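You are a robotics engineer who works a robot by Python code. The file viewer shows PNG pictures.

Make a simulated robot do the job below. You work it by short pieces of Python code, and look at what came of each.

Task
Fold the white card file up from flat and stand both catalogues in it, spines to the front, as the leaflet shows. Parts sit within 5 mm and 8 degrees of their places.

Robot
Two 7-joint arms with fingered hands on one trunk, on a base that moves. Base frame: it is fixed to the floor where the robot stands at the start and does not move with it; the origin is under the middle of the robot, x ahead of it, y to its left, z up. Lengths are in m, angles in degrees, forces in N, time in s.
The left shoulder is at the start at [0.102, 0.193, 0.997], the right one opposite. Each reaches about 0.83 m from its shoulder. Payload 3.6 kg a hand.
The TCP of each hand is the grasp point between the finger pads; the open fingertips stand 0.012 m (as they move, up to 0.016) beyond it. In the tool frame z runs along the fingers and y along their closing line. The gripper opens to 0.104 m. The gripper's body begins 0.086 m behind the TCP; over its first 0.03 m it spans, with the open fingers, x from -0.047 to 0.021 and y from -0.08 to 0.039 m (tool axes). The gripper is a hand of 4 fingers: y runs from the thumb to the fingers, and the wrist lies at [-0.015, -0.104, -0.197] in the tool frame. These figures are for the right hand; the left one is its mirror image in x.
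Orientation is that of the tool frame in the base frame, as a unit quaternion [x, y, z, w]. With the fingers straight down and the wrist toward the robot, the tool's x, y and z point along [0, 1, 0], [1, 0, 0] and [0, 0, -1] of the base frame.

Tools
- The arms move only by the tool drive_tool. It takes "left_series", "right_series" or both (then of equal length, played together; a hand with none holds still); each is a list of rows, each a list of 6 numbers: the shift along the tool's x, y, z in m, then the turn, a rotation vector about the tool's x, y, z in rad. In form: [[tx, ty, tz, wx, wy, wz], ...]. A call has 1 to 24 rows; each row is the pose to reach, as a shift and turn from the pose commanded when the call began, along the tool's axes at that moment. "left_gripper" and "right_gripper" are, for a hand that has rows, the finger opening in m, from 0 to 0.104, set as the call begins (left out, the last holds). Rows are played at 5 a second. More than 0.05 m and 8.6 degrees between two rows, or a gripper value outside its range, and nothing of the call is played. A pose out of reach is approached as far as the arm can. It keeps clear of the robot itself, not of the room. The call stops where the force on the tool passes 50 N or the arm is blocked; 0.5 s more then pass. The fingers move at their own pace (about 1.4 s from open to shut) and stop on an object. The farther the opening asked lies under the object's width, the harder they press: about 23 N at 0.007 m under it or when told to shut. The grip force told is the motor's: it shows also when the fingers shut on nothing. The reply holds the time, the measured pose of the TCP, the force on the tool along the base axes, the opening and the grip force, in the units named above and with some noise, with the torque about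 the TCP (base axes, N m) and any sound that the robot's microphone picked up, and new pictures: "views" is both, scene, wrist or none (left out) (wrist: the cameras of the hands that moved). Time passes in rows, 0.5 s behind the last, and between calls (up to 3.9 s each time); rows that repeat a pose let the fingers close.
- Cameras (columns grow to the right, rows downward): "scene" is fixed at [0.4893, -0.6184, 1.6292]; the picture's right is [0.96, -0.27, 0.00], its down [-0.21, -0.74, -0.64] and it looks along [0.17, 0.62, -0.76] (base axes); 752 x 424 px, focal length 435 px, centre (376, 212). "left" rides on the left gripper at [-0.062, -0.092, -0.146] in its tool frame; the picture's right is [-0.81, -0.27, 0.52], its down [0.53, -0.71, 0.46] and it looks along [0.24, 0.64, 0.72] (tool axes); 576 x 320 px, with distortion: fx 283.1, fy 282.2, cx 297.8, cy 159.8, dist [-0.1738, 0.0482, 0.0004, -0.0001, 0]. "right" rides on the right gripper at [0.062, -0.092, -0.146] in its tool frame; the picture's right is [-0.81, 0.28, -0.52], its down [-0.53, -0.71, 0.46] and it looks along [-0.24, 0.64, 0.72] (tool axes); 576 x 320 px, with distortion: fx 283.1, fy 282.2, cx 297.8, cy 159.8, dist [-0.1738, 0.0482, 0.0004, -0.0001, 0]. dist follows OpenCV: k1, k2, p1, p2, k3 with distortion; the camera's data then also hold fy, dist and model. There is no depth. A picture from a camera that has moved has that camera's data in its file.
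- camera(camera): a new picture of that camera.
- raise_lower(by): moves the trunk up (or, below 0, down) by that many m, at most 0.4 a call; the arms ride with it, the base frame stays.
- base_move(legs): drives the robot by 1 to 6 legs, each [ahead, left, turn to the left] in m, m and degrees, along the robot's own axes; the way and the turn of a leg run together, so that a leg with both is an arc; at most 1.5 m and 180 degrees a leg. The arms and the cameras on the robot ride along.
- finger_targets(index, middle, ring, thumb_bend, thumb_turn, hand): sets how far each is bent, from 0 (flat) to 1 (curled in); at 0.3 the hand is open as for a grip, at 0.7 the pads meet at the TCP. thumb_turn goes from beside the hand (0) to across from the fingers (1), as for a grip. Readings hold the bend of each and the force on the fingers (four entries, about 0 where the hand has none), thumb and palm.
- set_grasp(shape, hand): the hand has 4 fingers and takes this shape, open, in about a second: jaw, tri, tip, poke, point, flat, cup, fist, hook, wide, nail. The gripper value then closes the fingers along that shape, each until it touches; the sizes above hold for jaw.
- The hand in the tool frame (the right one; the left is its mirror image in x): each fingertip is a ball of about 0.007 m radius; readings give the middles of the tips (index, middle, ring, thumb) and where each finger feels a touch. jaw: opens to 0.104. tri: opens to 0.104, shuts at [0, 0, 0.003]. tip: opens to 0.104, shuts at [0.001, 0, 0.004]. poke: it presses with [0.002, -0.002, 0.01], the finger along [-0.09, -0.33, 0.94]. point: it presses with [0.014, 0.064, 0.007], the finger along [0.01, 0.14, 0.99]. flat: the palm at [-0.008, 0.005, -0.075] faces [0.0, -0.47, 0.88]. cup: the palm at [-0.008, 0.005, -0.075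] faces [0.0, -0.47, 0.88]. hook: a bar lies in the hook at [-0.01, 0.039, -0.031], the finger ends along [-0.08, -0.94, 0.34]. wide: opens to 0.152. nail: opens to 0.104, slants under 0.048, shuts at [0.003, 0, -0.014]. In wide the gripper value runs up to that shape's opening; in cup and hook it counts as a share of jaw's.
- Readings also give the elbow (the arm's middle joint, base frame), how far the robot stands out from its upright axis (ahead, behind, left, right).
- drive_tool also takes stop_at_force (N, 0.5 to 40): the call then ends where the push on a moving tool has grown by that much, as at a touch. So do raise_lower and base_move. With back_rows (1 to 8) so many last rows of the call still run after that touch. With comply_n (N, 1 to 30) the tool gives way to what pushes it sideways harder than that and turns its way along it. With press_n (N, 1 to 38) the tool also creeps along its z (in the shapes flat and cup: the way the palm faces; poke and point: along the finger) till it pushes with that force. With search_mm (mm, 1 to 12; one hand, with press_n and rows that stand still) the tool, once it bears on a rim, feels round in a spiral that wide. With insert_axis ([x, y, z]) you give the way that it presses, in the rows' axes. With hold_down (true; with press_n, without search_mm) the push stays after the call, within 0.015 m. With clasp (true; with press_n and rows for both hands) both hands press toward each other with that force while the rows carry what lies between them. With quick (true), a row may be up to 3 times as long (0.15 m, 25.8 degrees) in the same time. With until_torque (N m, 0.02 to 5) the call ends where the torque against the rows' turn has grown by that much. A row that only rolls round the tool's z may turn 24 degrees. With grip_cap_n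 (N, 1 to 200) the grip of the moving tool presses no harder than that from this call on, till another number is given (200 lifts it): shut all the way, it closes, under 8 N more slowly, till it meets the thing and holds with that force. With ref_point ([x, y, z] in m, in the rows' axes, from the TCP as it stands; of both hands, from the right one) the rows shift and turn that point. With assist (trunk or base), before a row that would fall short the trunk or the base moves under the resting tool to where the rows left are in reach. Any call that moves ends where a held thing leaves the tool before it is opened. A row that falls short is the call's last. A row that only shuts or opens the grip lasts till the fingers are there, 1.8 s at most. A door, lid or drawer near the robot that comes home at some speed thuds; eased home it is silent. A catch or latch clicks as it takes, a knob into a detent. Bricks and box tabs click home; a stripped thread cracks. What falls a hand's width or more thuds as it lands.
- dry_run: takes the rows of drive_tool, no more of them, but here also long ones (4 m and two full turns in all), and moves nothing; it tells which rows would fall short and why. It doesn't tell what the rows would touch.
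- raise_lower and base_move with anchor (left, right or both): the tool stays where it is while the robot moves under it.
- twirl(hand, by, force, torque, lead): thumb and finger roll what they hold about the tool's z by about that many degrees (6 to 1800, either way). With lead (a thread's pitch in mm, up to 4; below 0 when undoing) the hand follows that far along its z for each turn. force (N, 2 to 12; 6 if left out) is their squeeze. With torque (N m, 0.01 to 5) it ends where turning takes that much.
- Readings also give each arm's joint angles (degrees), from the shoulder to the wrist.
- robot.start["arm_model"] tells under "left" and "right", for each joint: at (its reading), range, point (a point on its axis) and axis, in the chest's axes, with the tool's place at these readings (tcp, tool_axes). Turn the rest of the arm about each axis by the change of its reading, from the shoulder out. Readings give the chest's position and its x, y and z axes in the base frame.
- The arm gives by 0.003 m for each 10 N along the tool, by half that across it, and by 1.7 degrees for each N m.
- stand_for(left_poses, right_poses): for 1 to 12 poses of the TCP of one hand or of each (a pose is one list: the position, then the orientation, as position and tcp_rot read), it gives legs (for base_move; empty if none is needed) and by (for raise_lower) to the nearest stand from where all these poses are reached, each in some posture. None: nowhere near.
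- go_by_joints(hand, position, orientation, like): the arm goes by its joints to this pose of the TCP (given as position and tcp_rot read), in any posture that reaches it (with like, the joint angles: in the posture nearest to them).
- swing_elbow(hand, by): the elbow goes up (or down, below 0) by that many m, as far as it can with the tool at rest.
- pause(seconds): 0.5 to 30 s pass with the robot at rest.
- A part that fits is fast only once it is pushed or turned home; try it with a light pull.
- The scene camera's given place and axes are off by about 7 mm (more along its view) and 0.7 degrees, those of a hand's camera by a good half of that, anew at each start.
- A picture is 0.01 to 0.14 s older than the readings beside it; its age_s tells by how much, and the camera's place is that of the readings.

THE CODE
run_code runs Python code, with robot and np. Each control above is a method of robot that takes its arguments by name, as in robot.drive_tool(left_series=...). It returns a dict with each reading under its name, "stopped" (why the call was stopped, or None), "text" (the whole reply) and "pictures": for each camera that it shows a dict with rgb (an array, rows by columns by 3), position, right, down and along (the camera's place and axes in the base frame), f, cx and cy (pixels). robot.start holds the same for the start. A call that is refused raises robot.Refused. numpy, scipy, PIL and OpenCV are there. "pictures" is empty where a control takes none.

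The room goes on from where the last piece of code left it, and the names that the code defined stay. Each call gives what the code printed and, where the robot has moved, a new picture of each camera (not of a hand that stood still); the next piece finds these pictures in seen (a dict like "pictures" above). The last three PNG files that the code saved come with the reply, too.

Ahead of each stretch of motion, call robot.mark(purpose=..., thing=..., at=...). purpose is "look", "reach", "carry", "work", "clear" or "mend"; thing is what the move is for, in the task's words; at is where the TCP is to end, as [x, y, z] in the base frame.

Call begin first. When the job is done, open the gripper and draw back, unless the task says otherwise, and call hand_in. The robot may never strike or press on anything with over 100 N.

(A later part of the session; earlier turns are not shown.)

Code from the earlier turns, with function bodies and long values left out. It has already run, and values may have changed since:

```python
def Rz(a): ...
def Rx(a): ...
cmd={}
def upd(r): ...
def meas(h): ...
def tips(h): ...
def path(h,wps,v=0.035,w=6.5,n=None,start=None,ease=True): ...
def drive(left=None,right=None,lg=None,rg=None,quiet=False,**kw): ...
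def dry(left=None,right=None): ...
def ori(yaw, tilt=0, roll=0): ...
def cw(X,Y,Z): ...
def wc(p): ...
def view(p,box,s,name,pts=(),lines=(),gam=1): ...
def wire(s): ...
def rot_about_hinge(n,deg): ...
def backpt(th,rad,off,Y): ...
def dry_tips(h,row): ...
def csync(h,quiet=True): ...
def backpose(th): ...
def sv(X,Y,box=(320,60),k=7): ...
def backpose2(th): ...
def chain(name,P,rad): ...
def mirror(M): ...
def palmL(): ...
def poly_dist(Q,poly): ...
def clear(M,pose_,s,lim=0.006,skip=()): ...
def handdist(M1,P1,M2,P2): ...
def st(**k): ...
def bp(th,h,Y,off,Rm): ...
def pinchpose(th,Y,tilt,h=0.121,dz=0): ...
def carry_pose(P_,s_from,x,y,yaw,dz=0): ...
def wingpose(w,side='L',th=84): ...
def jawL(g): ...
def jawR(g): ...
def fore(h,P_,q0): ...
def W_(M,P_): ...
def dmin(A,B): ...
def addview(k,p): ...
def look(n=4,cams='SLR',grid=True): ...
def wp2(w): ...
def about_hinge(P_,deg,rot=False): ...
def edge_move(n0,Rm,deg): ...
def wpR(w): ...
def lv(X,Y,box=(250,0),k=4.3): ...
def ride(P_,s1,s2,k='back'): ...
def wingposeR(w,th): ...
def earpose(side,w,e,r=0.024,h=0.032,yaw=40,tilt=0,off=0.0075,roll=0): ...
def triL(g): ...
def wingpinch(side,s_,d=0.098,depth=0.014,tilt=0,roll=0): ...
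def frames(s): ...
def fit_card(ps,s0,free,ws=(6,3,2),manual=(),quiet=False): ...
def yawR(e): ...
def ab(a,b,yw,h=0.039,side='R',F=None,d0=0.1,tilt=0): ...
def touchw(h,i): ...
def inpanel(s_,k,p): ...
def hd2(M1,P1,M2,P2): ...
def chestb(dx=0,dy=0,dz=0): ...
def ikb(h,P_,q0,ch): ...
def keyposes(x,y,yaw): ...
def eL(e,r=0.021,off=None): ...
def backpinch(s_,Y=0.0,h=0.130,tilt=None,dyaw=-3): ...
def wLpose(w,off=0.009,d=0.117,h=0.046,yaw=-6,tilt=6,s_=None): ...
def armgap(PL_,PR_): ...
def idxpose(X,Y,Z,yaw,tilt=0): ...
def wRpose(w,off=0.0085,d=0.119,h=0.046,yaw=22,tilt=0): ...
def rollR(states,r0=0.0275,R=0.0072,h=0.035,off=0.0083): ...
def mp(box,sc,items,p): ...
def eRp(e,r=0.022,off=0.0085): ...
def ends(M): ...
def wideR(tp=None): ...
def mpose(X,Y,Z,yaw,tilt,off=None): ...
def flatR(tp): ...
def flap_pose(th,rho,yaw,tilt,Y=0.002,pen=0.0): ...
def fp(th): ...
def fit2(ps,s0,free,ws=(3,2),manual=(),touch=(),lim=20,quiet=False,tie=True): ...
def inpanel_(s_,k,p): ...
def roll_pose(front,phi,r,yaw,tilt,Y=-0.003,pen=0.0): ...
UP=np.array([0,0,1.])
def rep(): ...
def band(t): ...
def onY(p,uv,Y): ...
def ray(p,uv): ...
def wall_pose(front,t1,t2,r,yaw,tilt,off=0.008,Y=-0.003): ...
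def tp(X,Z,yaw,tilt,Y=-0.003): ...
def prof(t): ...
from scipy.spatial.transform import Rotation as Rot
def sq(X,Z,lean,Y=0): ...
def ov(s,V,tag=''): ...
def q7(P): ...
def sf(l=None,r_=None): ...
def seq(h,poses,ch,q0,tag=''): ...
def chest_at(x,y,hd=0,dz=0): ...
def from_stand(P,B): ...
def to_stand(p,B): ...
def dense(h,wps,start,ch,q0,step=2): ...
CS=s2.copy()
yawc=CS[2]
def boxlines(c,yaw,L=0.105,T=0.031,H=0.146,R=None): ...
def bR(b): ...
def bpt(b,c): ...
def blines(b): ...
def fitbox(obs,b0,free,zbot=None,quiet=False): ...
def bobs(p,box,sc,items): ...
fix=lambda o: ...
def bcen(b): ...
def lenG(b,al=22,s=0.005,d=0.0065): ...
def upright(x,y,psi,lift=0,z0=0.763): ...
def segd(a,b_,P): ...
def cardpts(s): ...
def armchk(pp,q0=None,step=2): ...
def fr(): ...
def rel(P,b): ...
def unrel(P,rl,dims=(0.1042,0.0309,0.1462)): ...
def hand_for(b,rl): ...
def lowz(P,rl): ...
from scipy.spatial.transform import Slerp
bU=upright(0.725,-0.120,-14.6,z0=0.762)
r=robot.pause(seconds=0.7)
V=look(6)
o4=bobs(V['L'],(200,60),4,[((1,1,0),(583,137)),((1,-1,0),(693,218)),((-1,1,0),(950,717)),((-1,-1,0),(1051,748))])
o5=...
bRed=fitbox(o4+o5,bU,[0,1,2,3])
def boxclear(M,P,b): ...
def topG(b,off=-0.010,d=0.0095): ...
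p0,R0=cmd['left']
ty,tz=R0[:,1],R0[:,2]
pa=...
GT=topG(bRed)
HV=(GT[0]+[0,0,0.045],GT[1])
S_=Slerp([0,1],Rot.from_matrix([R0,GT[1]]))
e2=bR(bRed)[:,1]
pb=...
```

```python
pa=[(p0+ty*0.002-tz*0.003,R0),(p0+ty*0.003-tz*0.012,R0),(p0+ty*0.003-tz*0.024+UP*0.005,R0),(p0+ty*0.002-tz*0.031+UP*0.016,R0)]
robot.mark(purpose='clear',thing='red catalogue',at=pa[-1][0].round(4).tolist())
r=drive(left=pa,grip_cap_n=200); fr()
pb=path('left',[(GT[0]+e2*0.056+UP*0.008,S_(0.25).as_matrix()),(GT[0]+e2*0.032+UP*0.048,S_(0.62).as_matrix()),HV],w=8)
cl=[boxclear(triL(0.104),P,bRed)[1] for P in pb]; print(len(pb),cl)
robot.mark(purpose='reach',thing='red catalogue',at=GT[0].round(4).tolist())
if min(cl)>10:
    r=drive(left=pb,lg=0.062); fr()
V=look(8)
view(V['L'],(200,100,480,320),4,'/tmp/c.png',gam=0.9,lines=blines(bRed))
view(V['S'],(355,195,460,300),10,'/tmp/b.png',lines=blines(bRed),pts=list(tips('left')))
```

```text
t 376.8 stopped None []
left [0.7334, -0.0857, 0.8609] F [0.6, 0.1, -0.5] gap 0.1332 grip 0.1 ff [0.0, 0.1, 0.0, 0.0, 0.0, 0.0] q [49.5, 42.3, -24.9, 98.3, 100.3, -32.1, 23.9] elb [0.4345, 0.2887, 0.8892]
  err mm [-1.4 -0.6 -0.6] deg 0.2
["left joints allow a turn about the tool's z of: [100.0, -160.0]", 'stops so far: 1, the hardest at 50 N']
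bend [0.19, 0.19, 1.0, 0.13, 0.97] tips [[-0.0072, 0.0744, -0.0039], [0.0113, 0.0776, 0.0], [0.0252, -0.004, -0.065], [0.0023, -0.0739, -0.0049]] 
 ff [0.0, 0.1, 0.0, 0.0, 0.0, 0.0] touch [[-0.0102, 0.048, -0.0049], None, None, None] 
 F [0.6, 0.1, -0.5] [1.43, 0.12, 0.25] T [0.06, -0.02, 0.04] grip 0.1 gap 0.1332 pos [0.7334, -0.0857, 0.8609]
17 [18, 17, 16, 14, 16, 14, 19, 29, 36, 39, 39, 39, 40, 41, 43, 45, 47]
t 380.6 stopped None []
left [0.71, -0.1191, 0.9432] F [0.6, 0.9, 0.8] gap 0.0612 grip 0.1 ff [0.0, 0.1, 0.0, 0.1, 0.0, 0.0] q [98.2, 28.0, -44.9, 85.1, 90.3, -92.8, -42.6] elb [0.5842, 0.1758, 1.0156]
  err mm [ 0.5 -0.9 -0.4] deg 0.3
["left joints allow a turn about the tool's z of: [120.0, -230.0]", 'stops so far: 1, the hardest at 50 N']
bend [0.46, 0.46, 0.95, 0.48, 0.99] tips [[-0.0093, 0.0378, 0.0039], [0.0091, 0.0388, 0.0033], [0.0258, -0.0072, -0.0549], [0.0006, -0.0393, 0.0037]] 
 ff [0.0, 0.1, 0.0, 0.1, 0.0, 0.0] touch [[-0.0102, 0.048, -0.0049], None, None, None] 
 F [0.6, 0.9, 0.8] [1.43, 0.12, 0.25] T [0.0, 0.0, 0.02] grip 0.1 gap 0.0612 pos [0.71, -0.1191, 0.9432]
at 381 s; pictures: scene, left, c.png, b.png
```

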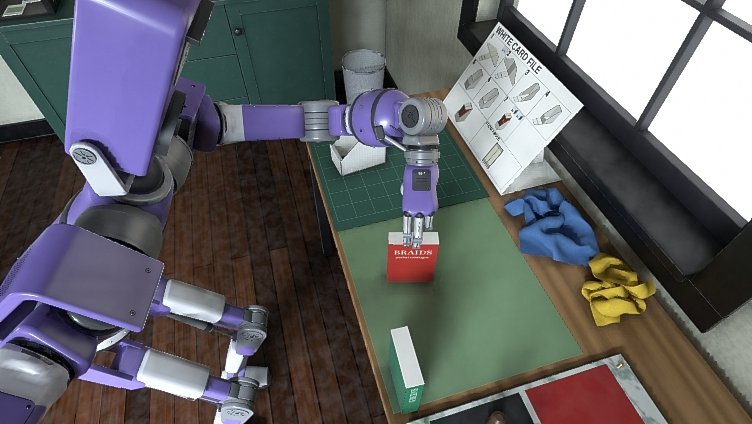

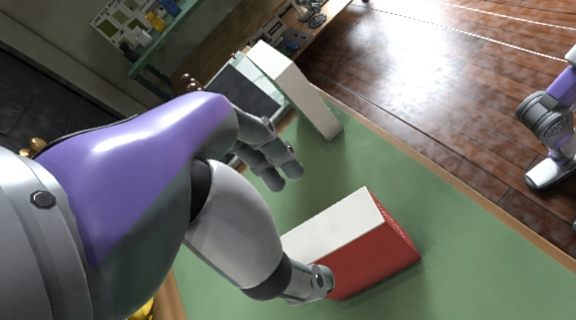

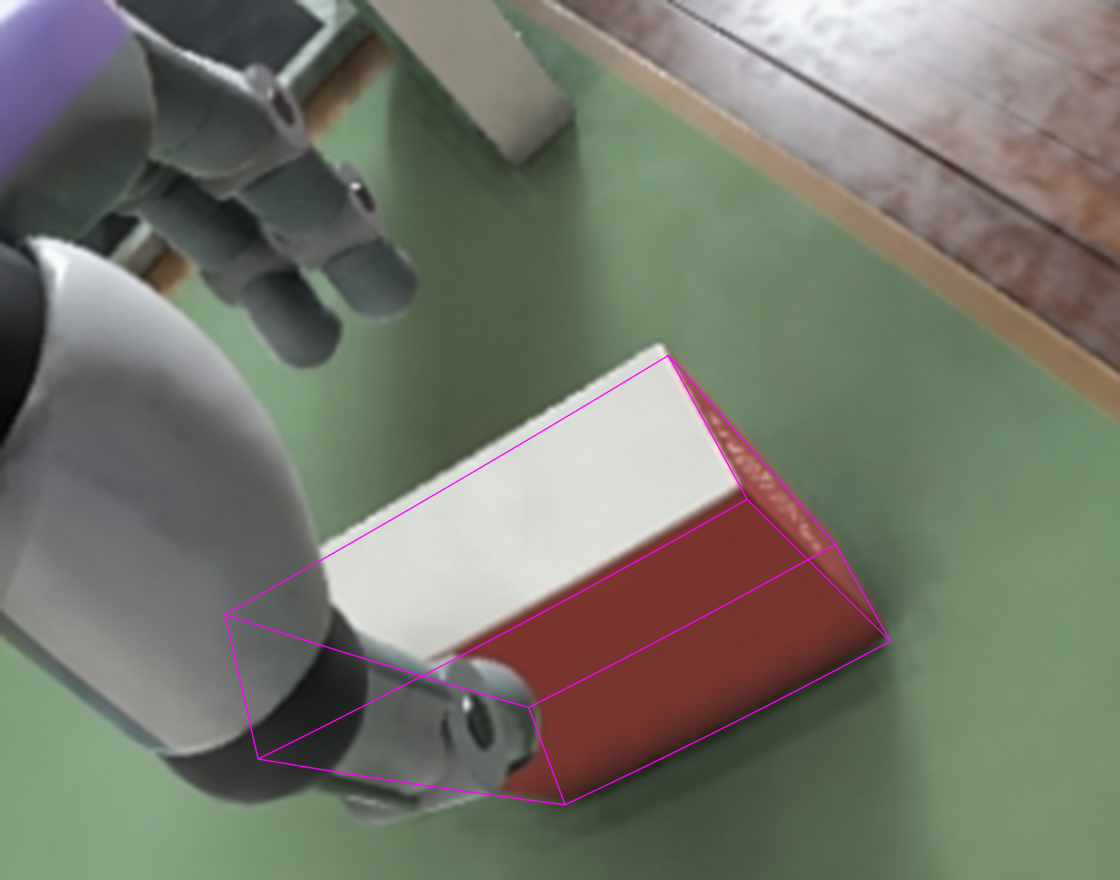

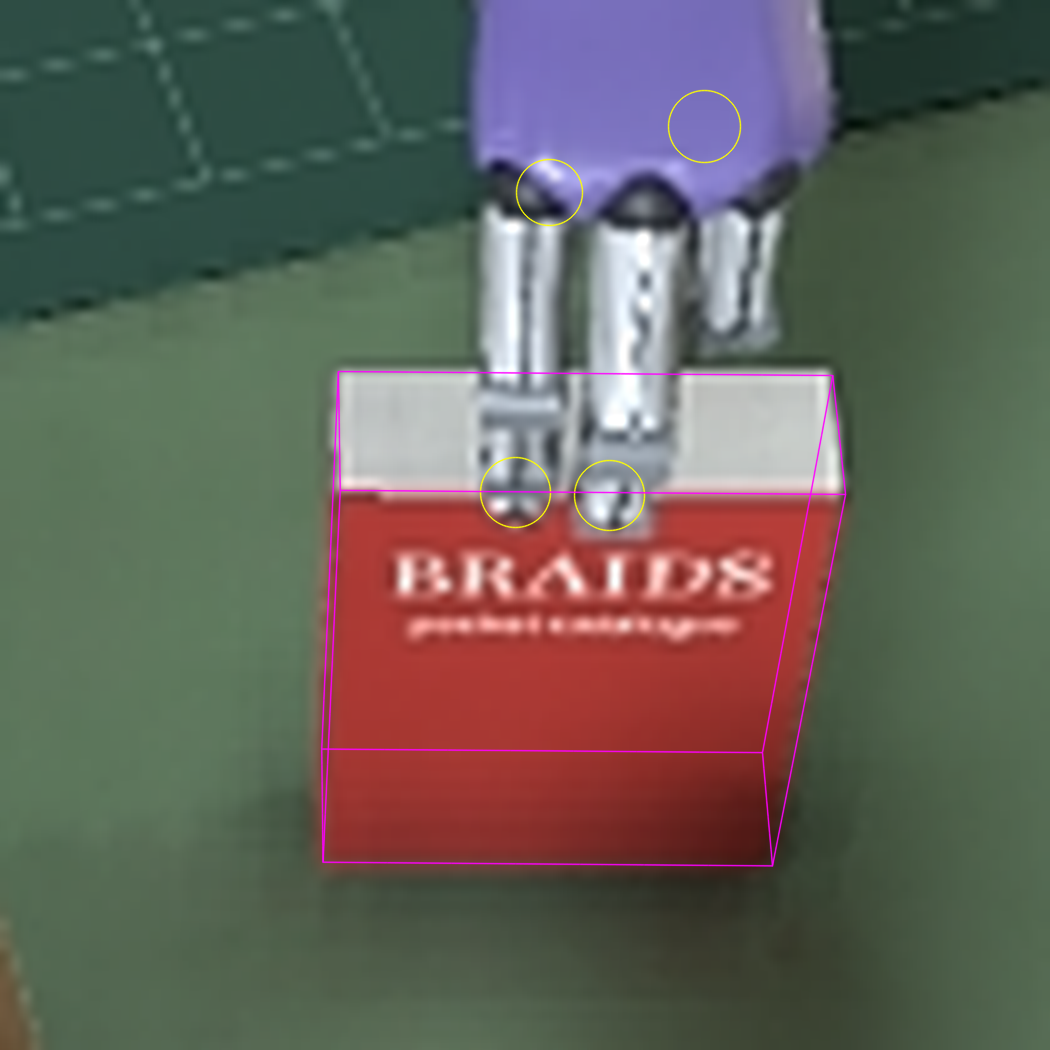

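```python
o4=bobs(V['L'],(200,100),4,[((-1,-1,0),(662,343)),((-1,1,0),(741,489)),((-1,1,1),(888,638)),((1,1,1),(563,802))])
b1=fitbox(o4+o5,bRed,[0,1,2,3]); b2=fitbox(o4,bRed,[0,1,3])
bRed=b1.copy(); bRed[:2]=(b1[:2]+b2[:2])/2; bRed[2]=0.908
GT=topG(bRed,-0.010,0.0105)
pp=path('left',[(GT[0]+[0,0,0.02],GT[1]),GT],v=0.012)
r=drive(left=pp,stop_at_force=2.0); fr()
if r['stopped'] is None:
    r=drive(left=[cmd['left']]*3,lg=0.02); fr()
V=look(6)
view(V['L'],(200,100,480,320),4,'/tmp/c.png',gam=0.9,lines=blines(bRed))
view(V['S'],(355,195,460,300),10,'/tmp/b.png',lines=blines(bRed),pts=list(tips('left')))
```

```text
box [ 0.7185 -0.122   0.9096] [-15.53   0.     0.  ] [104.2  30.9 146.2] res [ 0.1  0.6  0.3 -0.2 -0.1 -0.8 -0.1 -0.3 -0.1  0.2  0.2 -0.1  0.2  0.3
  0.4 -0.2  0.2 -0.5  0.2 -0.5]
box [ 0.7188 -0.1224  0.9081] [-15.26   0.     0.  ] [104.2  30.9 146.2] res [ 0.   1.1  0.2 -0.  -0.4 -0.9  0.2 -0.2]
t 382.9 stopped None []
left [0.71, -0.1184, 0.8955] F [0.2, 0.4, -0.7] gap 0.0612 grip 0.0 ff [0.0, 0.0, 0.0, 0.1, 0.0, 0.0] q [93.5, 29.2, -47.1, 85.5, 88.5, -88.0, -45.4] elb [0.5759, 0.1858, 0.9909]
  err mm [ 1.   1.1 -2. ] deg 0.2
["left joints allow a turn about the tool's z of: [120.0, -210.0]", 'stops so far: 1, the hardest at 50 N']
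bend [0.46, 0.46, 0.95, 0.48, 0.99] tips [[-0.0093, 0.0378, 0.0039], [0.0091, 0.0388, 0.0033], [0.0258, -0.0072, -0.0549], [0.0006, -0.0393, 0.0037]] 
 ff [0.0, 0.0, 0.0, 0.1, 0.0, 0.0] touch [[-0.0102, 0.048, -0.0049], None, None, None] 
 F [0.2, 0.4, -0.7] [1.43, 0.12, 0.25] T [0.0, 0.0, 0.0] grip 0.0 gap 0.0612 pos [0.71, -0.1184, 0.8955]
t 384.8 stopped None []
left [0.7094, -0.1195, 0.8957] F [0.4, -0.1, 1.1] gap 0.0251 grip 18.0 ff [9.5, 9.8, 0.0, 0.0, 18.7, 0.0] q [93.5, 29.2, -47.0, 85.6, 88.5, -87.9, -45.3] elb [0.5759, 0.1858, 0.9909]
  err mm [ 0.4 -0.  -1.8] deg 0.2
["left joints allow a turn about the tool's z of: [120.0, -210.0]", 'stops so far: 1, the hardest at 50 N']
bend [0.6, 0.61, 1.0, 0.59, 1.0] tips [[-0.0091, 0.0192, 0.0038], [0.0083, 0.0203, 0.004], [0.0246, -0.0059, -0.0648], [0.0003, -0.0218, 0.0029]] 
 ff [9.5, 9.8, 0.0, 0.0, 18.7, 0.0] touch [[-0.0088, 0.0153, 0.0045], [0.0082, 0.0154, 0.0045], None, [-0.0005, -0.0168, 0.0033]] 
 F [0.4, -0.1, 1.1] [0.09, -0.2, 0.11] T [-0.03, -0.01, 0.02] grip 18.0 gap 0.0251 pos [0.7094, -0.1195, 0.8957]
at 385 s; pictures: scene, left, c.png, b.png
```

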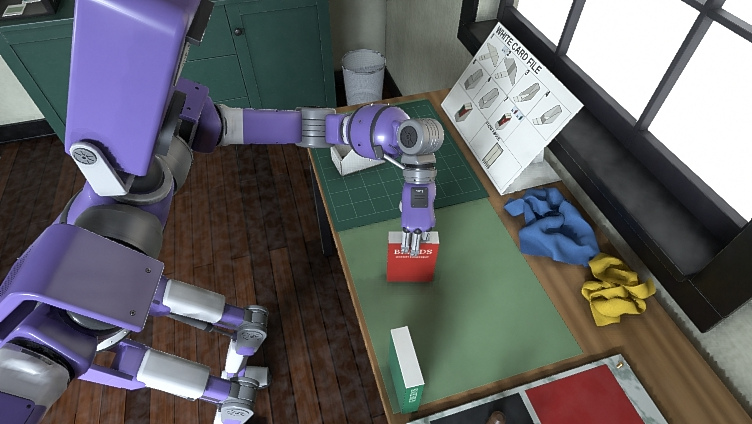

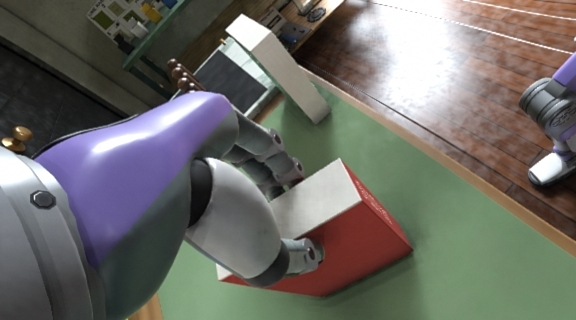

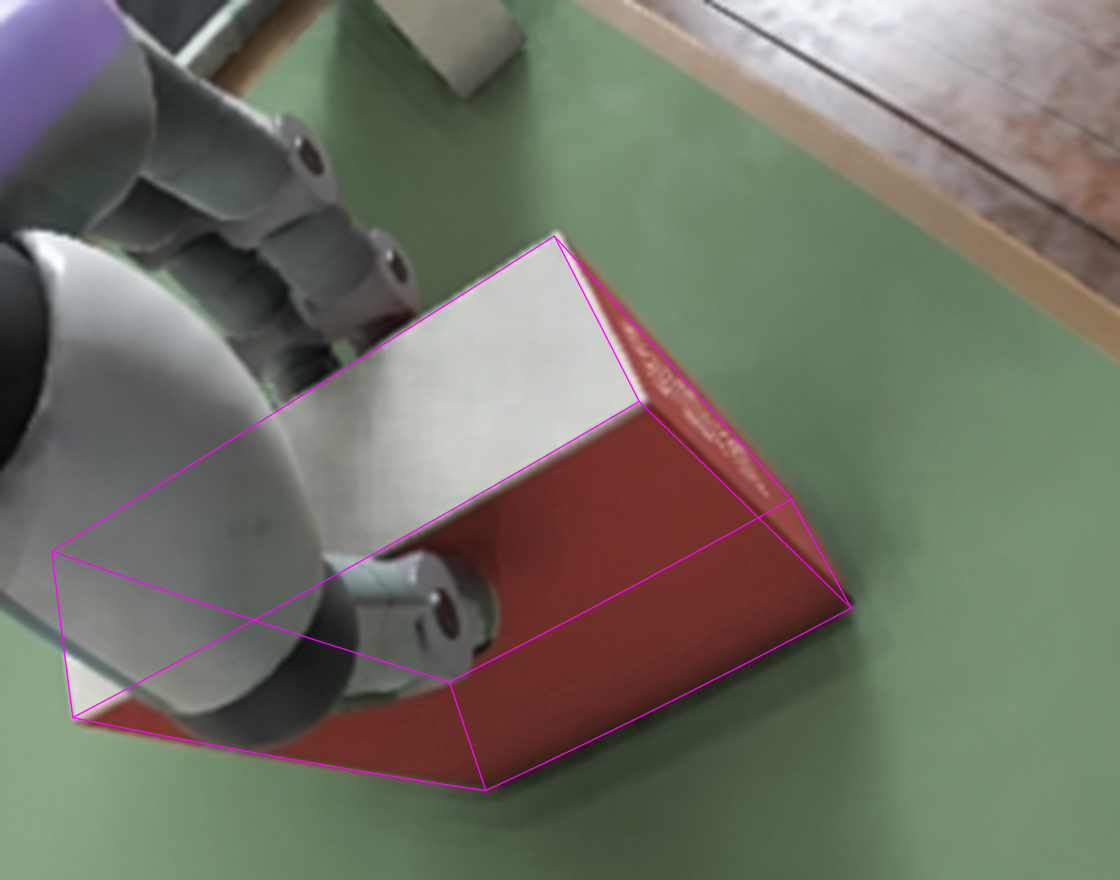

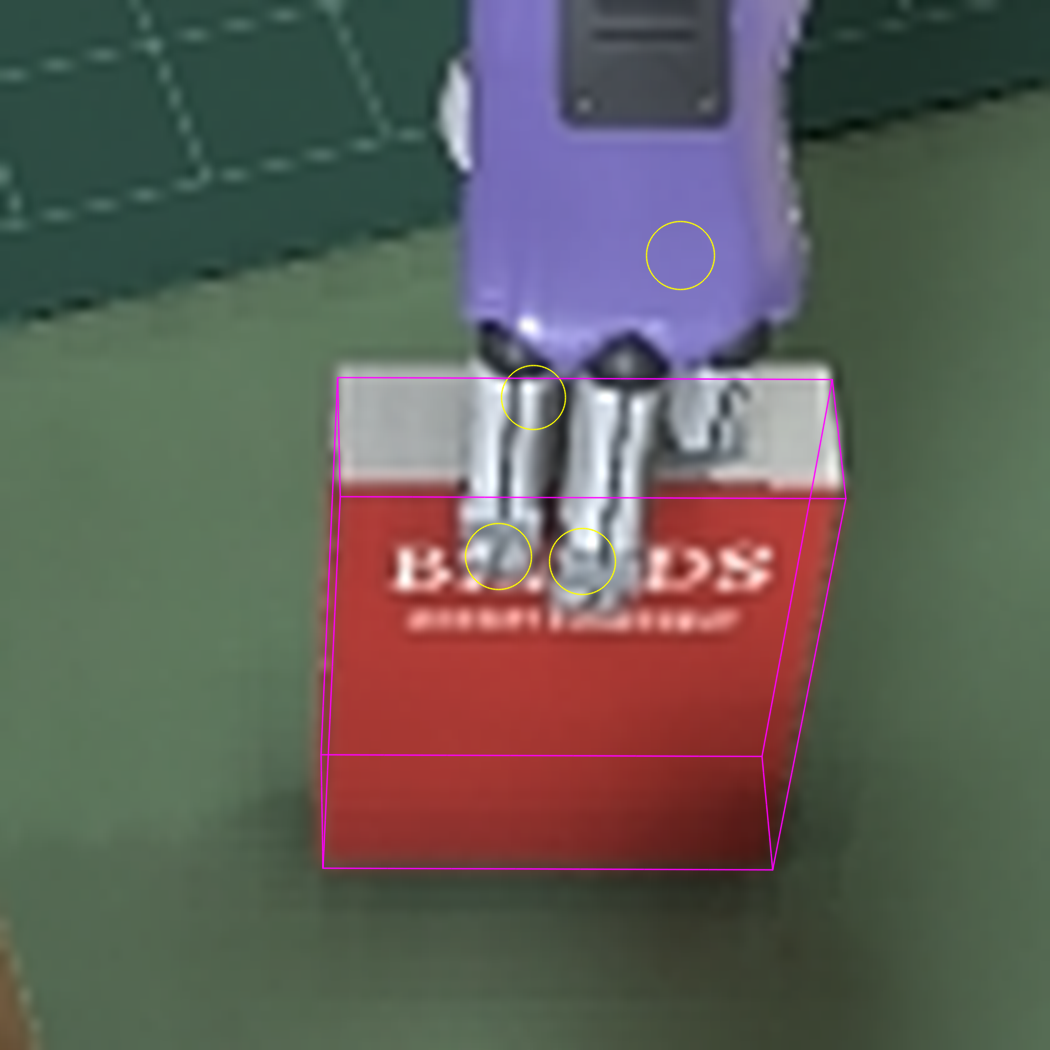

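```python
RLr=rel(meas('left'),bRed)
def infile(X,Y,lift,dyaw=0):
    p=cw(X,Y,0.0022+0.1462+lift); return np.r_[p,yawc+dyaw,0,0,0.1042,0.0309,0.1462]
print(cw(0,0,0))
Hh=hand_for(infile(-0.065,-0.008,0.164),RLr); p0,R0=cmd['left']
S_=Slerp([0,1],Rot.from_matrix([R0,Hh[1]]))
wp=[(p0+[0,0,0.02],R0),(p0+[0,0.035,0.085],S_(0.1).as_matrix()),(np.array([0.703,0.06,Hh[0][2]-0.012]),S_(0.5).as_matrix()),(np.array([0.697,0.17,Hh[0][2]]),S_(0.8).as_matrix()),Hh]
pp=path('left',wp,v=0.032); print(len(pp),[(round(float(P[0][1]),3),round(float(lowz(P,RLr)),3)) for P in pp]); armchk(pp,step=4); dry(left=pp)
```

```text
[0.76541726 0.29581781 0.76449556]
17 [(-0.119, 0.784), (-0.114, 0.807), (-0.1, 0.83), (-0.083, 0.85), (-0.063, 0.867), (-0.036, 0.884), (-0.006, 0.898), (0.026, 0.91), (0.058, 0.918), (0.089, 0.924), (0.121, 0.928), (0.151, 0.93), (0.18, 0.931), (0.208, 0.931), (0.233, 0.931), (0.256, 0.931), (0.277, 0.931)]
0 [ 0.709 -0.119  0.918] [ 96.  29. -46.  85.  90. -90. -44.] 0.0 elb [0.58 0.18 1.  ] wr [ 0.75 -0.02  1.12] file-forearm 0.187 reach 0.481
4 [ 0.709 -0.063  1.001] [102.  36. -41.  89.  96. -97. -37.] 0.0 elb [0.58 0.22 1.04] wr [0.74 0.04 1.2 ] file-forearm 0.203 reach 0.468
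8 [0.703 0.058 1.052] [ 102.   51.  -33.   93.  104. -104.  -36.] 0.0 elb [0.55 0.29 1.06] wr [0.72 0.16 1.25] file-forearm 0.234 reach 0.457
12 [0.697 0.18  1.065] [  98.   67.  -26.   89.  109. -107.  -43.] 0.0 elb [0.49 0.36 1.08] wr [0.7  0.29 1.26] file-forearm 0.278 reach 0.47
16 [0.693 0.277 1.065] [  96.   75.  -24.   78.  110. -111.  -55.] 0.0 elb [0.46 0.38 1.09] wr [0.69 0.38 1.26] file-forearm 0.308 reach 0.504
every row is in reach
left fingertips at the last pose, as now bent (base frame): [[0.687, 0.256, 1.061], [0.704, 0.258, 1.061], [0.717, 0.286, 1.129], [0.689, 0.298, 1.062]]
at 385 s; pictures: scene
```

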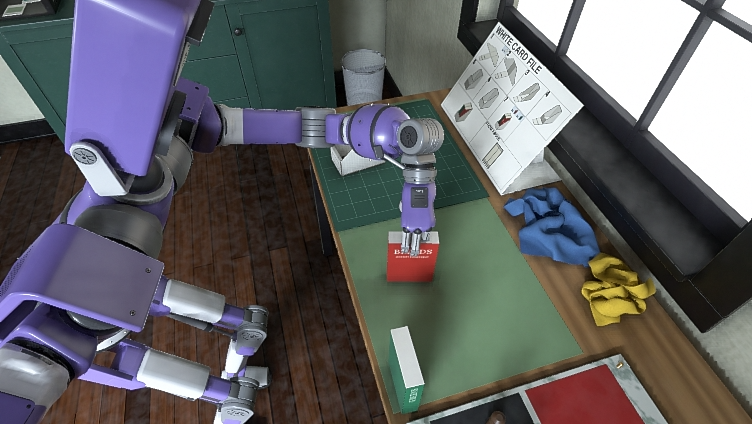

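```python
def soft(h,wps,n,start=None,a=0.22):
    d=[start or cmd[h]]+path(h,wps,n=400,start=start,ease=False)
    t=np.arange(1,n+1)/n
    s=np.where(t<a,t*t/(2*a),np.where(t>1-a,(1-a)-(1-t)**2/(2*a),t-a/2))/(1-a)
    return [d[int(round(x*400))] for x in s]
def steps(pp,h='left'):
    q=[cmd[h]]+list(pp); return max(np.linalg.norm(b_[0]-a[0]) for a,b_ in zip(q,q[1:])).round(4),round(max(np.degrees(Rot.from_matrix(a[1].T@b_[1]).magnitude()) for a,b_ in zip(q,q[1:])),1)
pp=soft('left',wp,19); print(steps(pp),[(round(float(P[0][1]),3),round(float(lowz(P,RLr)),3)) for P in pp])
robot.mark(purpose='carry',thing='red catalogue',at=hand_for(infile(-0.065,-0.018,0),RLr)[0].round(4).tolist())
r=drive(left=pp,lg=0.012); fr()
V=look(8); bb=unrel(meas('left'),RLr); print(bb.round(4))
view(V['L'],(200,100,480,320),4.5,'/tmp/c.png',gam=0.9,lines=blines(bb)+wire(CS))
view(V['S'],(305,30,425,185),7,'/tmp/b.png',lines=blines(bb)+wire(CS))
```

```text
(np.float64(0.0339), np.float64(2.1)) [(-0.119, 0.767), (-0.119, 0.779), (-0.117, 0.797), (-0.105, 0.823), (-0.085, 0.848), (-0.063, 0.867), (-0.035, 0.884), (-0.005, 0.899), (0.027, 0.911), (0.057, 0.918), (0.088, 0.923), (0.119, 0.928), (0.152, 0.93), (0.183, 0.931), (0.215, 0.931), (0.242, 0.931), (0.261, 0.931), (0.273, 0.931), (0.277, 0.931)]
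t 388.9 stopped None []
left [0.6942, 0.2764, 1.0645] F [0.1, -0.2, -3.9] gap 0.024 grip 23.8 ff [10.9, 10.8, 0.0, 0.0, 21.7, 0.1] q [99.3, 76.0, -28.6, 77.8, 111.7, -109.7, -55.1] elb [0.4542, 0.3851, 1.0993]
  err mm [ 1.3 -0.2 -0.1] deg 0.2
["left joints allow a turn about the tool's z of: [10.0, -120.0]", 'stops so far: 1, the hardest at 50 N']
bend [0.6, 0.6, 1.0, 0.58, 1.0] tips [[-0.0091, 0.0192, 0.0038], [0.0083, 0.0203, 0.004], [0.0251, -0.0036, -0.0663], [-0.0006, -0.021, 0.0022]] 
 ff [10.9, 10.8, 0.0, 0.0, 21.7, 0.1] touch [[-0.0098, 0.0149, 0.0041], [0.0081, 0.0153, 0.0037], None, [0.0003, -0.0166, 0.003]] 
 F [0.1, -0.2, -3.9] [0.09, -0.2, 0.11] T [0.0, 0.01, 0.0] grip 23.8 gap 0.024 pos [0.6942, 0.2764, 1.0645]
[ 0.7038  0.2778  1.0768  8.7002  0.1227 -0.1058  0.1042  0.0309  0.1462]
at 389 s; pictures: scene, left, c.png, b.png
```

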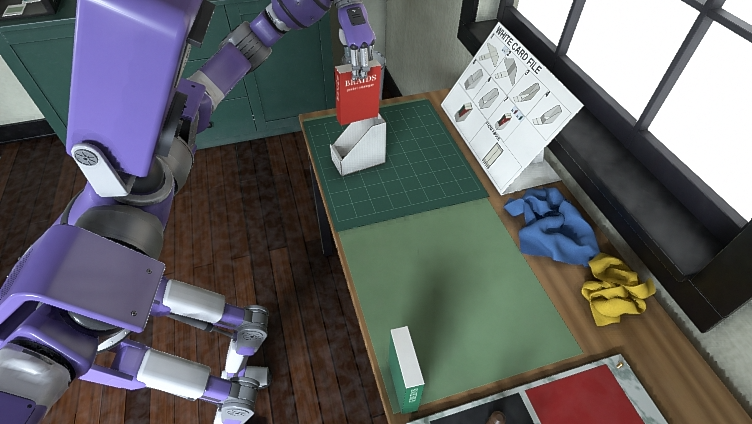

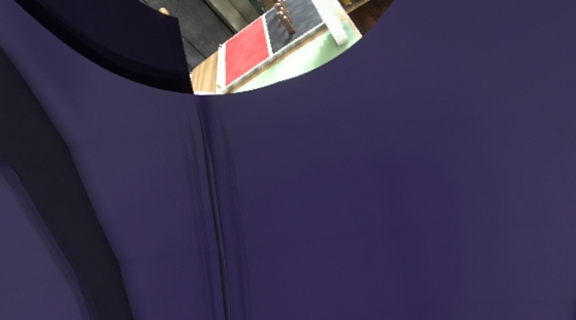

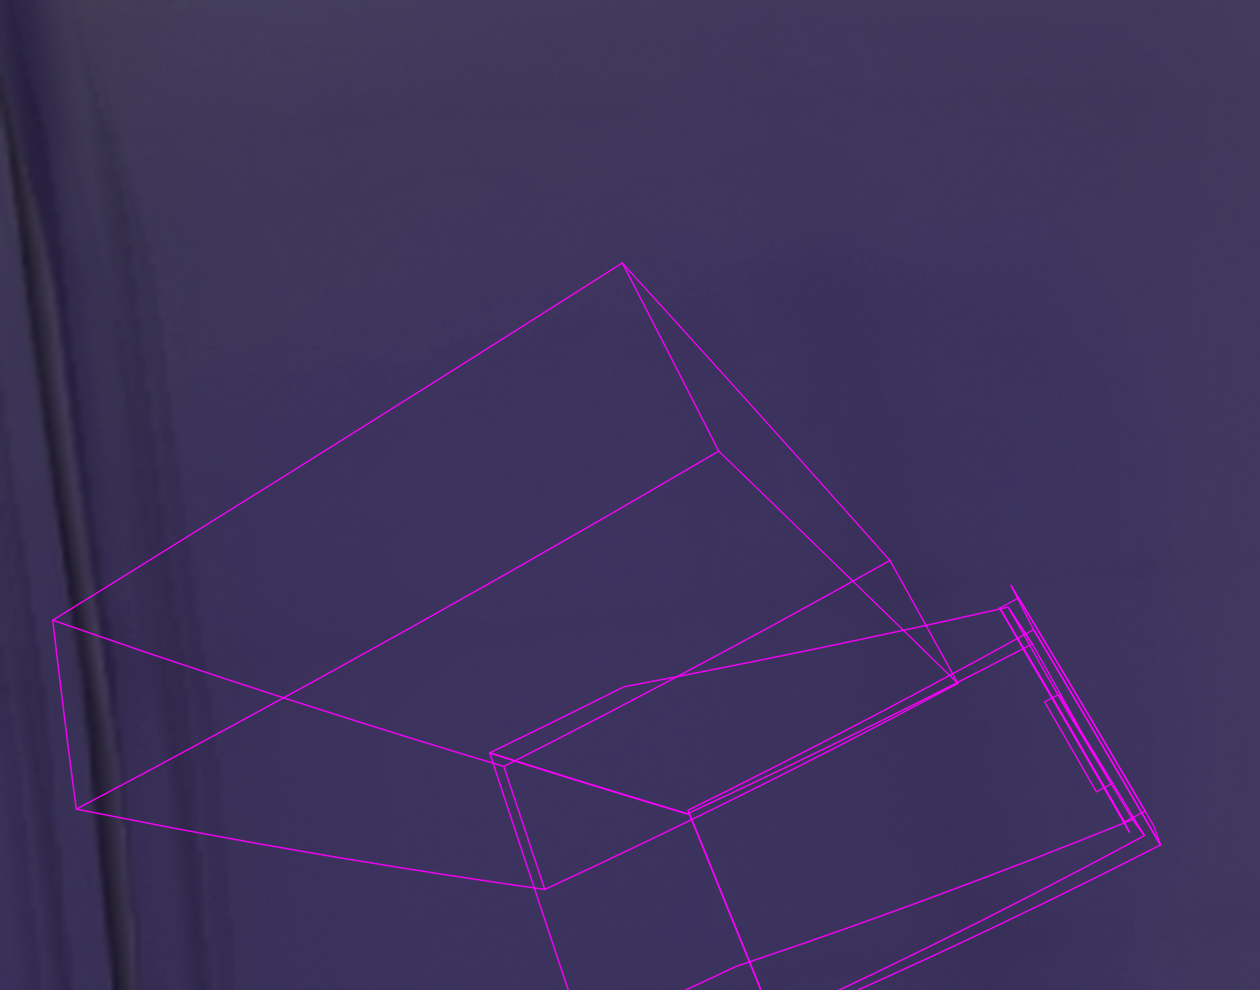

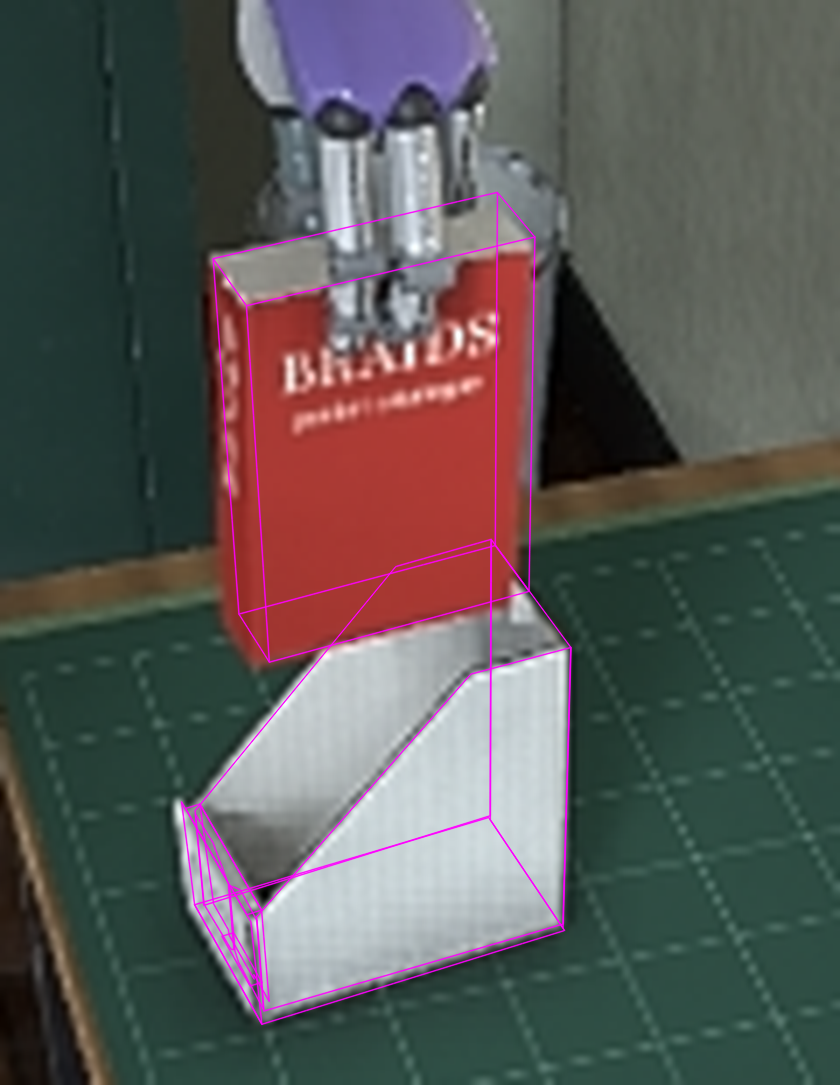

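```python
view(V['S'],(325,55,400,135),12,'/tmp/b.png')
```

```text
at 389 s; pictures: b.png
```

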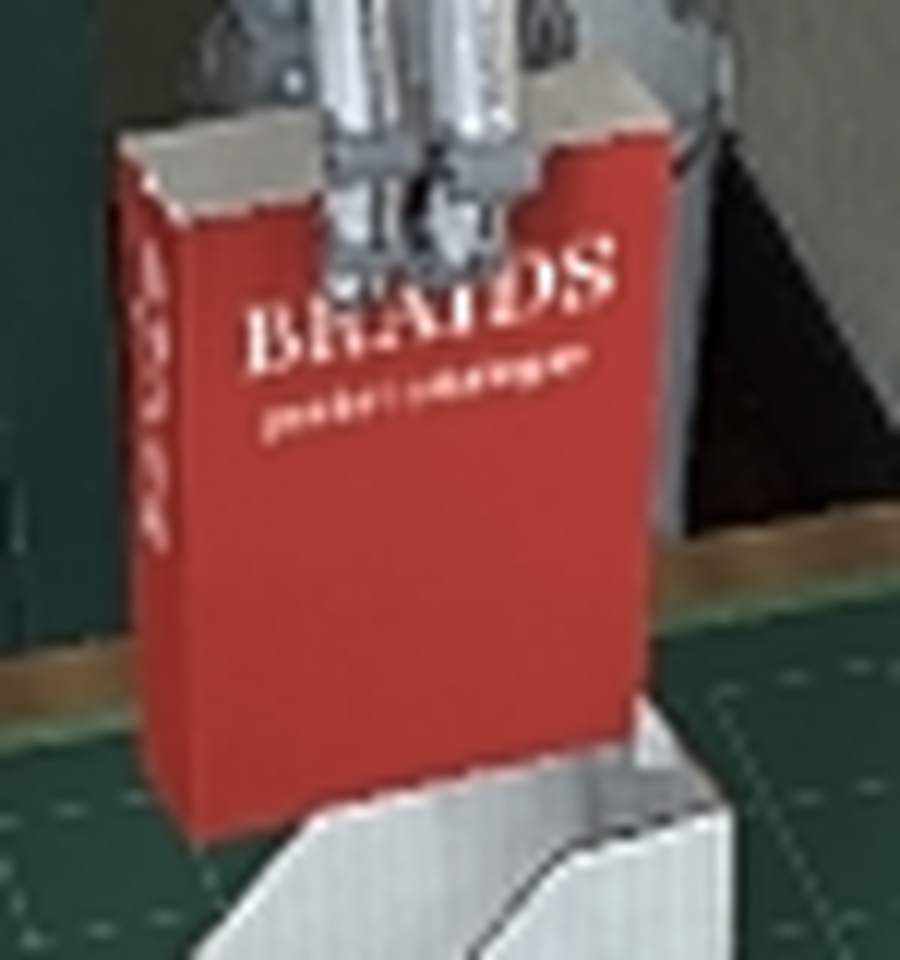

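```python
o5=bobs(V['S'],(325,55),12,[((-1,1,0),(118,140)),((-1,-1,0),(185,222)),((1,-1,0),(674,128)),((1,1,0),(615,55)),((-1,-1,1),(199,846)),((1,-1,1),(634,738)),((-1,1,1),(143,765))])
f1=fitbox(o5,bb,[0,2,4]); f2=fitbox(o5,bb,[0,1,2,3,4,5]); f3=fitbox(o5,bb,[0,2,4,5])
for f_ in (f1,f2,f3): print([(wc(bpt(f_,c))*1000).round(1).tolist() for c in ((-1,-1,1),(1,-1,1),(1,1,1),(-1,-1,0),(1,-1,0))])
```

```text
box [0.7038 0.2778 1.074 ] [ 8.7   2.67 -0.11] [104.2  30.9 146.2] res [ 0.6  0.4 -0.2  0.3  0.2  0.1 -0.3 -0.2 -0.5 -0.2  0.4  0.1 -0.1 -0.4]
box [0.7044 0.2805 1.0727] [ 8.99  2.93 -0.83] [104.2  30.9 146.2] res [ 0.7  0.3 -0.1  0.   0.1 -0.1 -0.4 -0.2 -0.4 -0.1  0.4  0.2 -0.1 -0.1]
box [0.7038 0.2778 1.0744] [ 8.7   2.79 -0.66] [104.2  30.9 146.2] res [ 0.6  0.3 -0.3  0.   0.1 -0.1 -0.3 -0.3 -0.4 -0.1  0.5  0.3 -0.1 -0.1]
[[-122.5, -24.0, 165.9], [-18.4, -24.2, 161.1], [-18.4, 6.7, 161.0], [-115.7, -23.7, 312.0], [-11.6, -23.9, 307.1]]
[[-122.1, -23.6, 165.1], [-18.0, -23.2, 159.7], [-18.1, 7.7, 159.3], [-114.6, -21.4, 311.1], [-10.6, -21.1, 305.7]]
[[-122.9, -25.4, 166.6], [-18.8, -25.6, 161.5], [-18.8, 5.3, 161.1], [-115.8, -23.7, 312.6], [-11.7, -23.9, 307.5]]
at 389 s; pictures: none, as the robot has not moved
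```

```python
bH=(f1+f3)/2; RLr=rel(meas('left'),bH)
H1=hand_for(infile(-0.065,-0.009,0.150),RLr); H2=hand_for(infile(-0.065,-0.010,0.068),RLr)
pp=soft('left',[H1,H2],8,a=0.3); print(steps(pp))
r=drive(left=pp); fr()
V=look(8); bb=unrel(meas('left'),RLr); print(bb.round(4))
view(V['L'],(200,100,500,320),4.2,'/tmp/c.png',gam=0.9,lines=blines(bb)+wire(CS))
view(V['S'],(315,75,410,185),10,'/tmp/b.png',lines=blines(bb)+wire(CS))
```

```text
(np.float64(0.0174), np.float64(2.0))
t 390.9 stopped None []
left [0.6938, 0.2747, 0.9698] F [-0.4, 0.3, -3.8] gap 0.0238 grip 22.7 ff [11.2, 9.9, 0.0, 0.1, 20.9, 0.1] q [77.6, 88.2, -32.9, 87.4, 121.3, -86.0, -67.1] elb [0.3991, 0.4092, 1.1036]
  err mm [ 0.2 -0.  -1. ] deg 0.3
["left joints allow a turn about the tool's z of: [40.0, -240.0]", 'stops so far: 1, the hardest at 50 N']
bend [0.6, 0.61, 1.0, 0.59, 1.0] tips [[-0.0088, 0.0204, 0.0036], [0.0083, 0.0203, 0.004], [0.0251, -0.0036, -0.0663], [-0.0011, -0.0218, 0.0033]] 
 ff [11.2, 9.9, 0.0, 0.1, 20.9, 0.1] touch [[-0.0083, 0.0149, 0.004], [0.0079, 0.0152, 0.0046], None, [-0.0006, -0.0176, 0.0026]] 
 F [-0.4, 0.3, -3.8] [0.09, -0.2, 0.11] T [-0.02, 0.04, -0.03] grip 22.7 gap 0.0238 pos [0.6938, 0.2747, 0.9698]
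[7.0300e-01 2.7590e-01 9.7990e-01 8.5977e+00 1.7240e-01 6.5000e-03
 1.0420e-01 3.0900e-02 1.4620e-01]
at 391 s; pictures: scene, left, c.png, b.png
```

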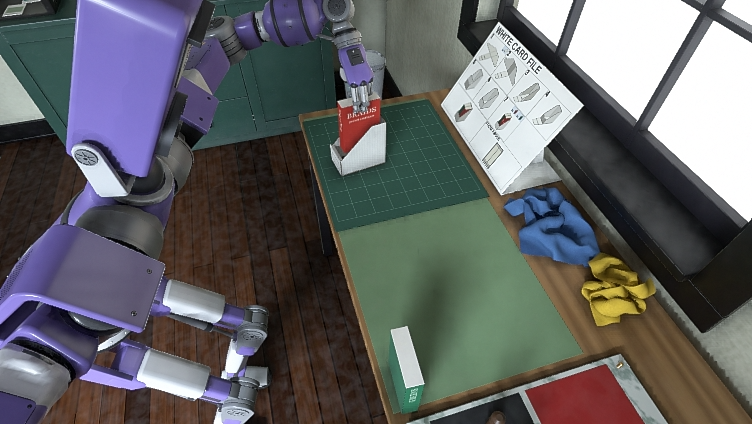

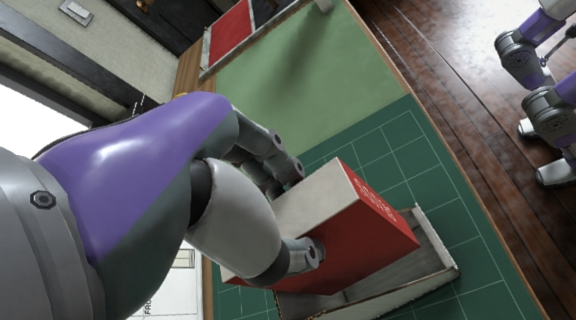

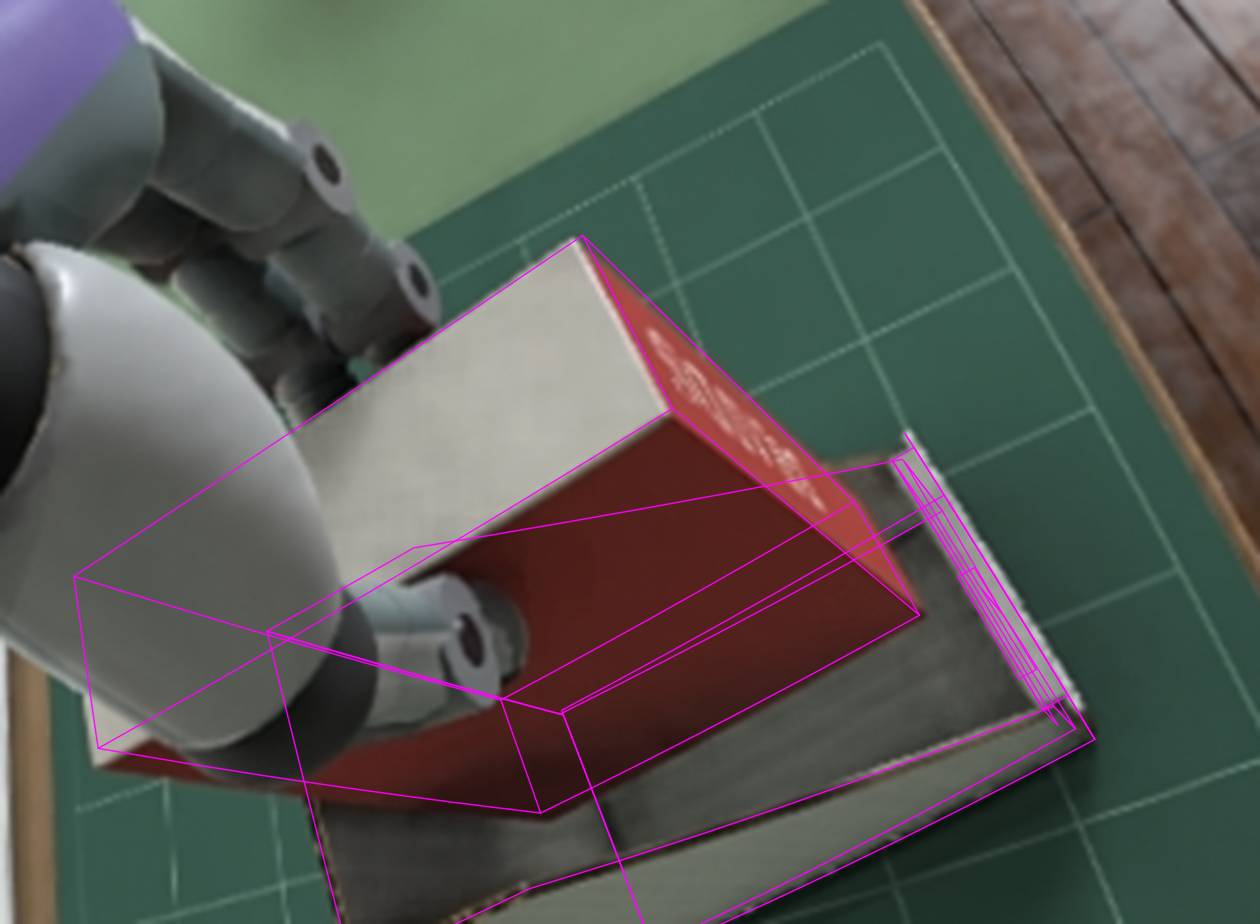

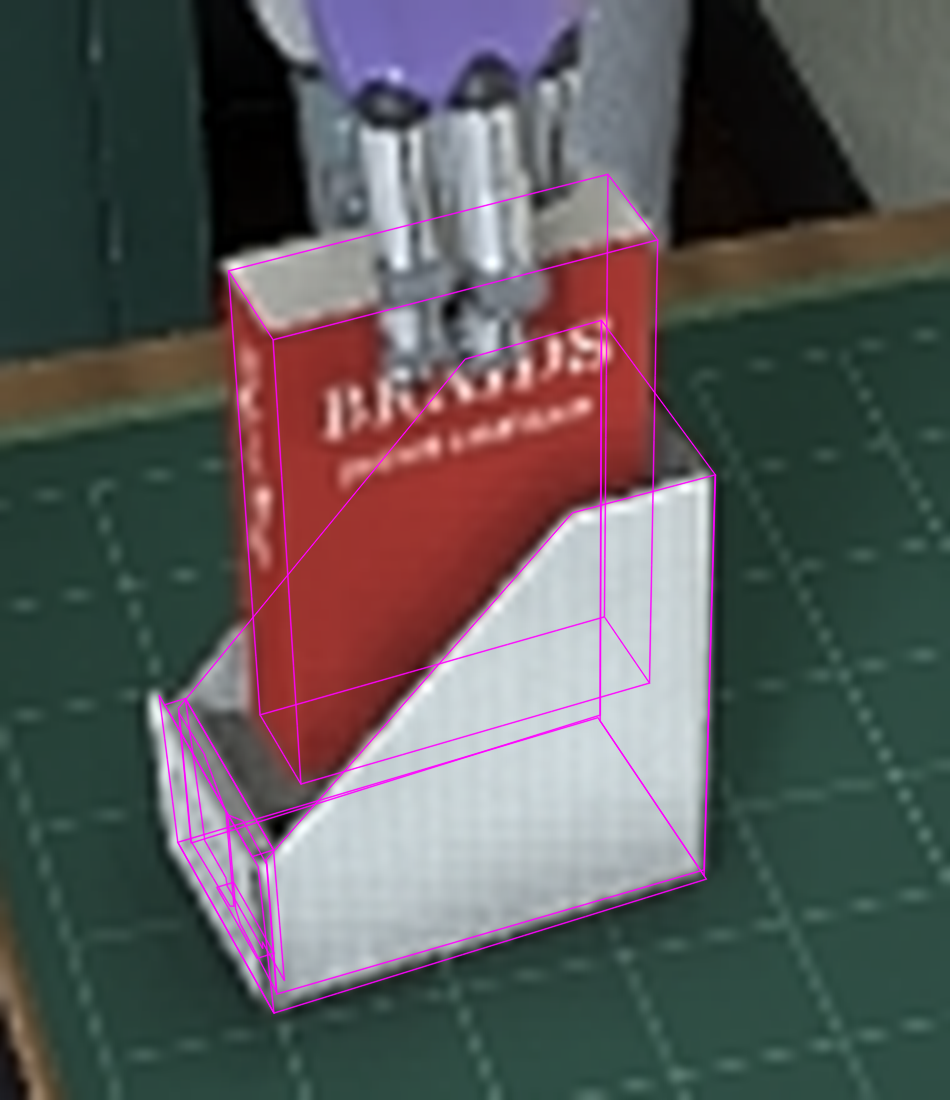

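```python
o4=bobs(V['L'],(200,100),4.2,[((-1,-1,0),(577,238)),((-1,1,0),(669,409)),((1,1,0),(95,766)),((-1,1,1),(921,613)),((1,1,1),(538,819))])
o5=bobs(V['S'],(315,75),10,[((-1,1,0),(222,264)),((-1,-1,0),(272,333)),((1,-1,0),(657,240)),((1,1,0),(603,178)),((-1,1,1),(251,715))])
f1=fitbox(o4+o5,bb,[0,1,2,3,4,5]); f2=fitbox(o4,bb,[0,1,2,3,4,5])
for f_ in (bb,f1,f2): print([(wc(bpt(f_,c))*1000).round(1).tolist() for c in ((-1,-1,1),(1,-1,1),(-1,-1,0),(1,-1,0))])
RLr=rel(meas('left'),f1)
print(clear(triL(0.031),hand_for(infile(-0.064,-0.0186,0,-0.5),RLr),CS,0.008))
```

```text
box [0.7031 0.2777 0.9809] [ 9.64  0.4  -0.26] [104.2  30.9 146.2] res [-0.3 -0.1  0.2  0.3  0.2 -0.6 -0.3  0.   1.2  0.   0.5  0.1  0.2 -0.
 -0.2 -1.   0.1 -1.2  0.7 -0.4]
box [0.703  0.278  0.9814] [ 9.7   0.3  -0.36] [104.2  30.9 146.2] res [-0.3 -0.2  0.4  0.3 -0.2 -0.2 -0.5  0.   0.8  0.1]
[[-117.4, -25.3, 69.4], [-13.2, -25.7, 69.1], [-116.9, -25.3, 215.6], [-12.7, -25.7, 215.3]]
[[-117.2, -25.3, 70.7], [-13.0, -23.8, 70.0], [-116.2, -24.6, 216.9], [-12.0, -23.1, 216.2]]
[[-117.0, -25.3, 71.1], [-12.9, -23.7, 70.5], [-116.3, -24.4, 217.3], [-12.1, -22.7, 216.7]]
{'mid2-wR': 2.2}
at 391 s; pictures: none, as the robot has not moved
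```

```python
wp=[hand_for(infile(-0.064,-0.0150,0.045,-0.4),RLr),hand_for(infile(-0.064,-0.0183,0.015,-0.5),RLr),hand_for(infile(-0.064,-0.0186,0.004,-0.5),RLr)]
pp=soft('left',wp,12,a=0.15)+[hand_for(infile(-0.064,-0.0186,dz,-0.5),RLr) for dz in (0.002,0.0,-0.002,-0.004,-0.006,-0.008)]
r=drive(left=pp,stop_at_force=3.5); fr()
V=look(8); bb=unrel(meas('left'),RLr); print((wc(bb[:3])*1000).round(1),bb[3:6].round(2))
view(V['L'],(200,100,500,320),4.2,'/tmp/c.png',gam=0.8,lines=blines(bb)+wire(CS))
view(V['S'],(315,85,410,185),10,'/tmp/b.png',lines=blines(bb)+wire(CS))
view(V['L'],(320,140,480,280),7,'/tmp/a.png',gam=0.7)
```

```text
t 395.0 stopped stopped in row 16 (left hand): the force on the tool changed by as much as was asked; the commanded pose now lies on the row's line, as far along as the tool got []
left [0.6963, 0.2638, 0.9048] F [-0.4, 0.4, -1.4] gap 0.0236 grip 23.1 ff [10.4, 10.5, 0.0, 0.1, 21.0, 0.0] q [70.2, 88.2, -37.6, 89.4, 122.3, -75.4, -73.4] elb [0.4012, 0.4096, 1.1003]
  err mm [ 0.6 -1.1 11.1] deg 0.2
["left joints allow a turn about the tool's z of: [120.0, -50.0]", 'stops so far: 1, the hardest at 50 N', "stopped in row 16 (left hand): the force on the tool changed by as much as was asked; the commanded pose now lies on the row's line, as far along as the tool got"]
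bend [0.6, 0.61, 1.0, 0.59, 1.0] tips [[-0.0087, 0.0186, 0.0045], [0.0079, 0.0198, 0.0045], [0.0251, -0.0036, -0.0663], [-0.0004, -0.022, 0.0025]] 
 ff [10.4, 10.5, 0.0, 0.1, 21.0, 0.0] touch [[-0.0092, 0.0153, 0.004], [0.0076, 0.0147, 0.004], None, [-0.0001, -0.017, 0.0036]] 
 F [-0.4, 0.4, -1.4] [0.09, -0.2, 0.11] T [0.04, 0.01, -0.01] grip 23.1 gap 0.0236 pos [0.6963, 0.2638, 0.9048]
[-63.6 -19.9 151.5] [8.15 0.03 0.08]
at 395 s; pictures: scene, left, c.png, b.png, a.png
```

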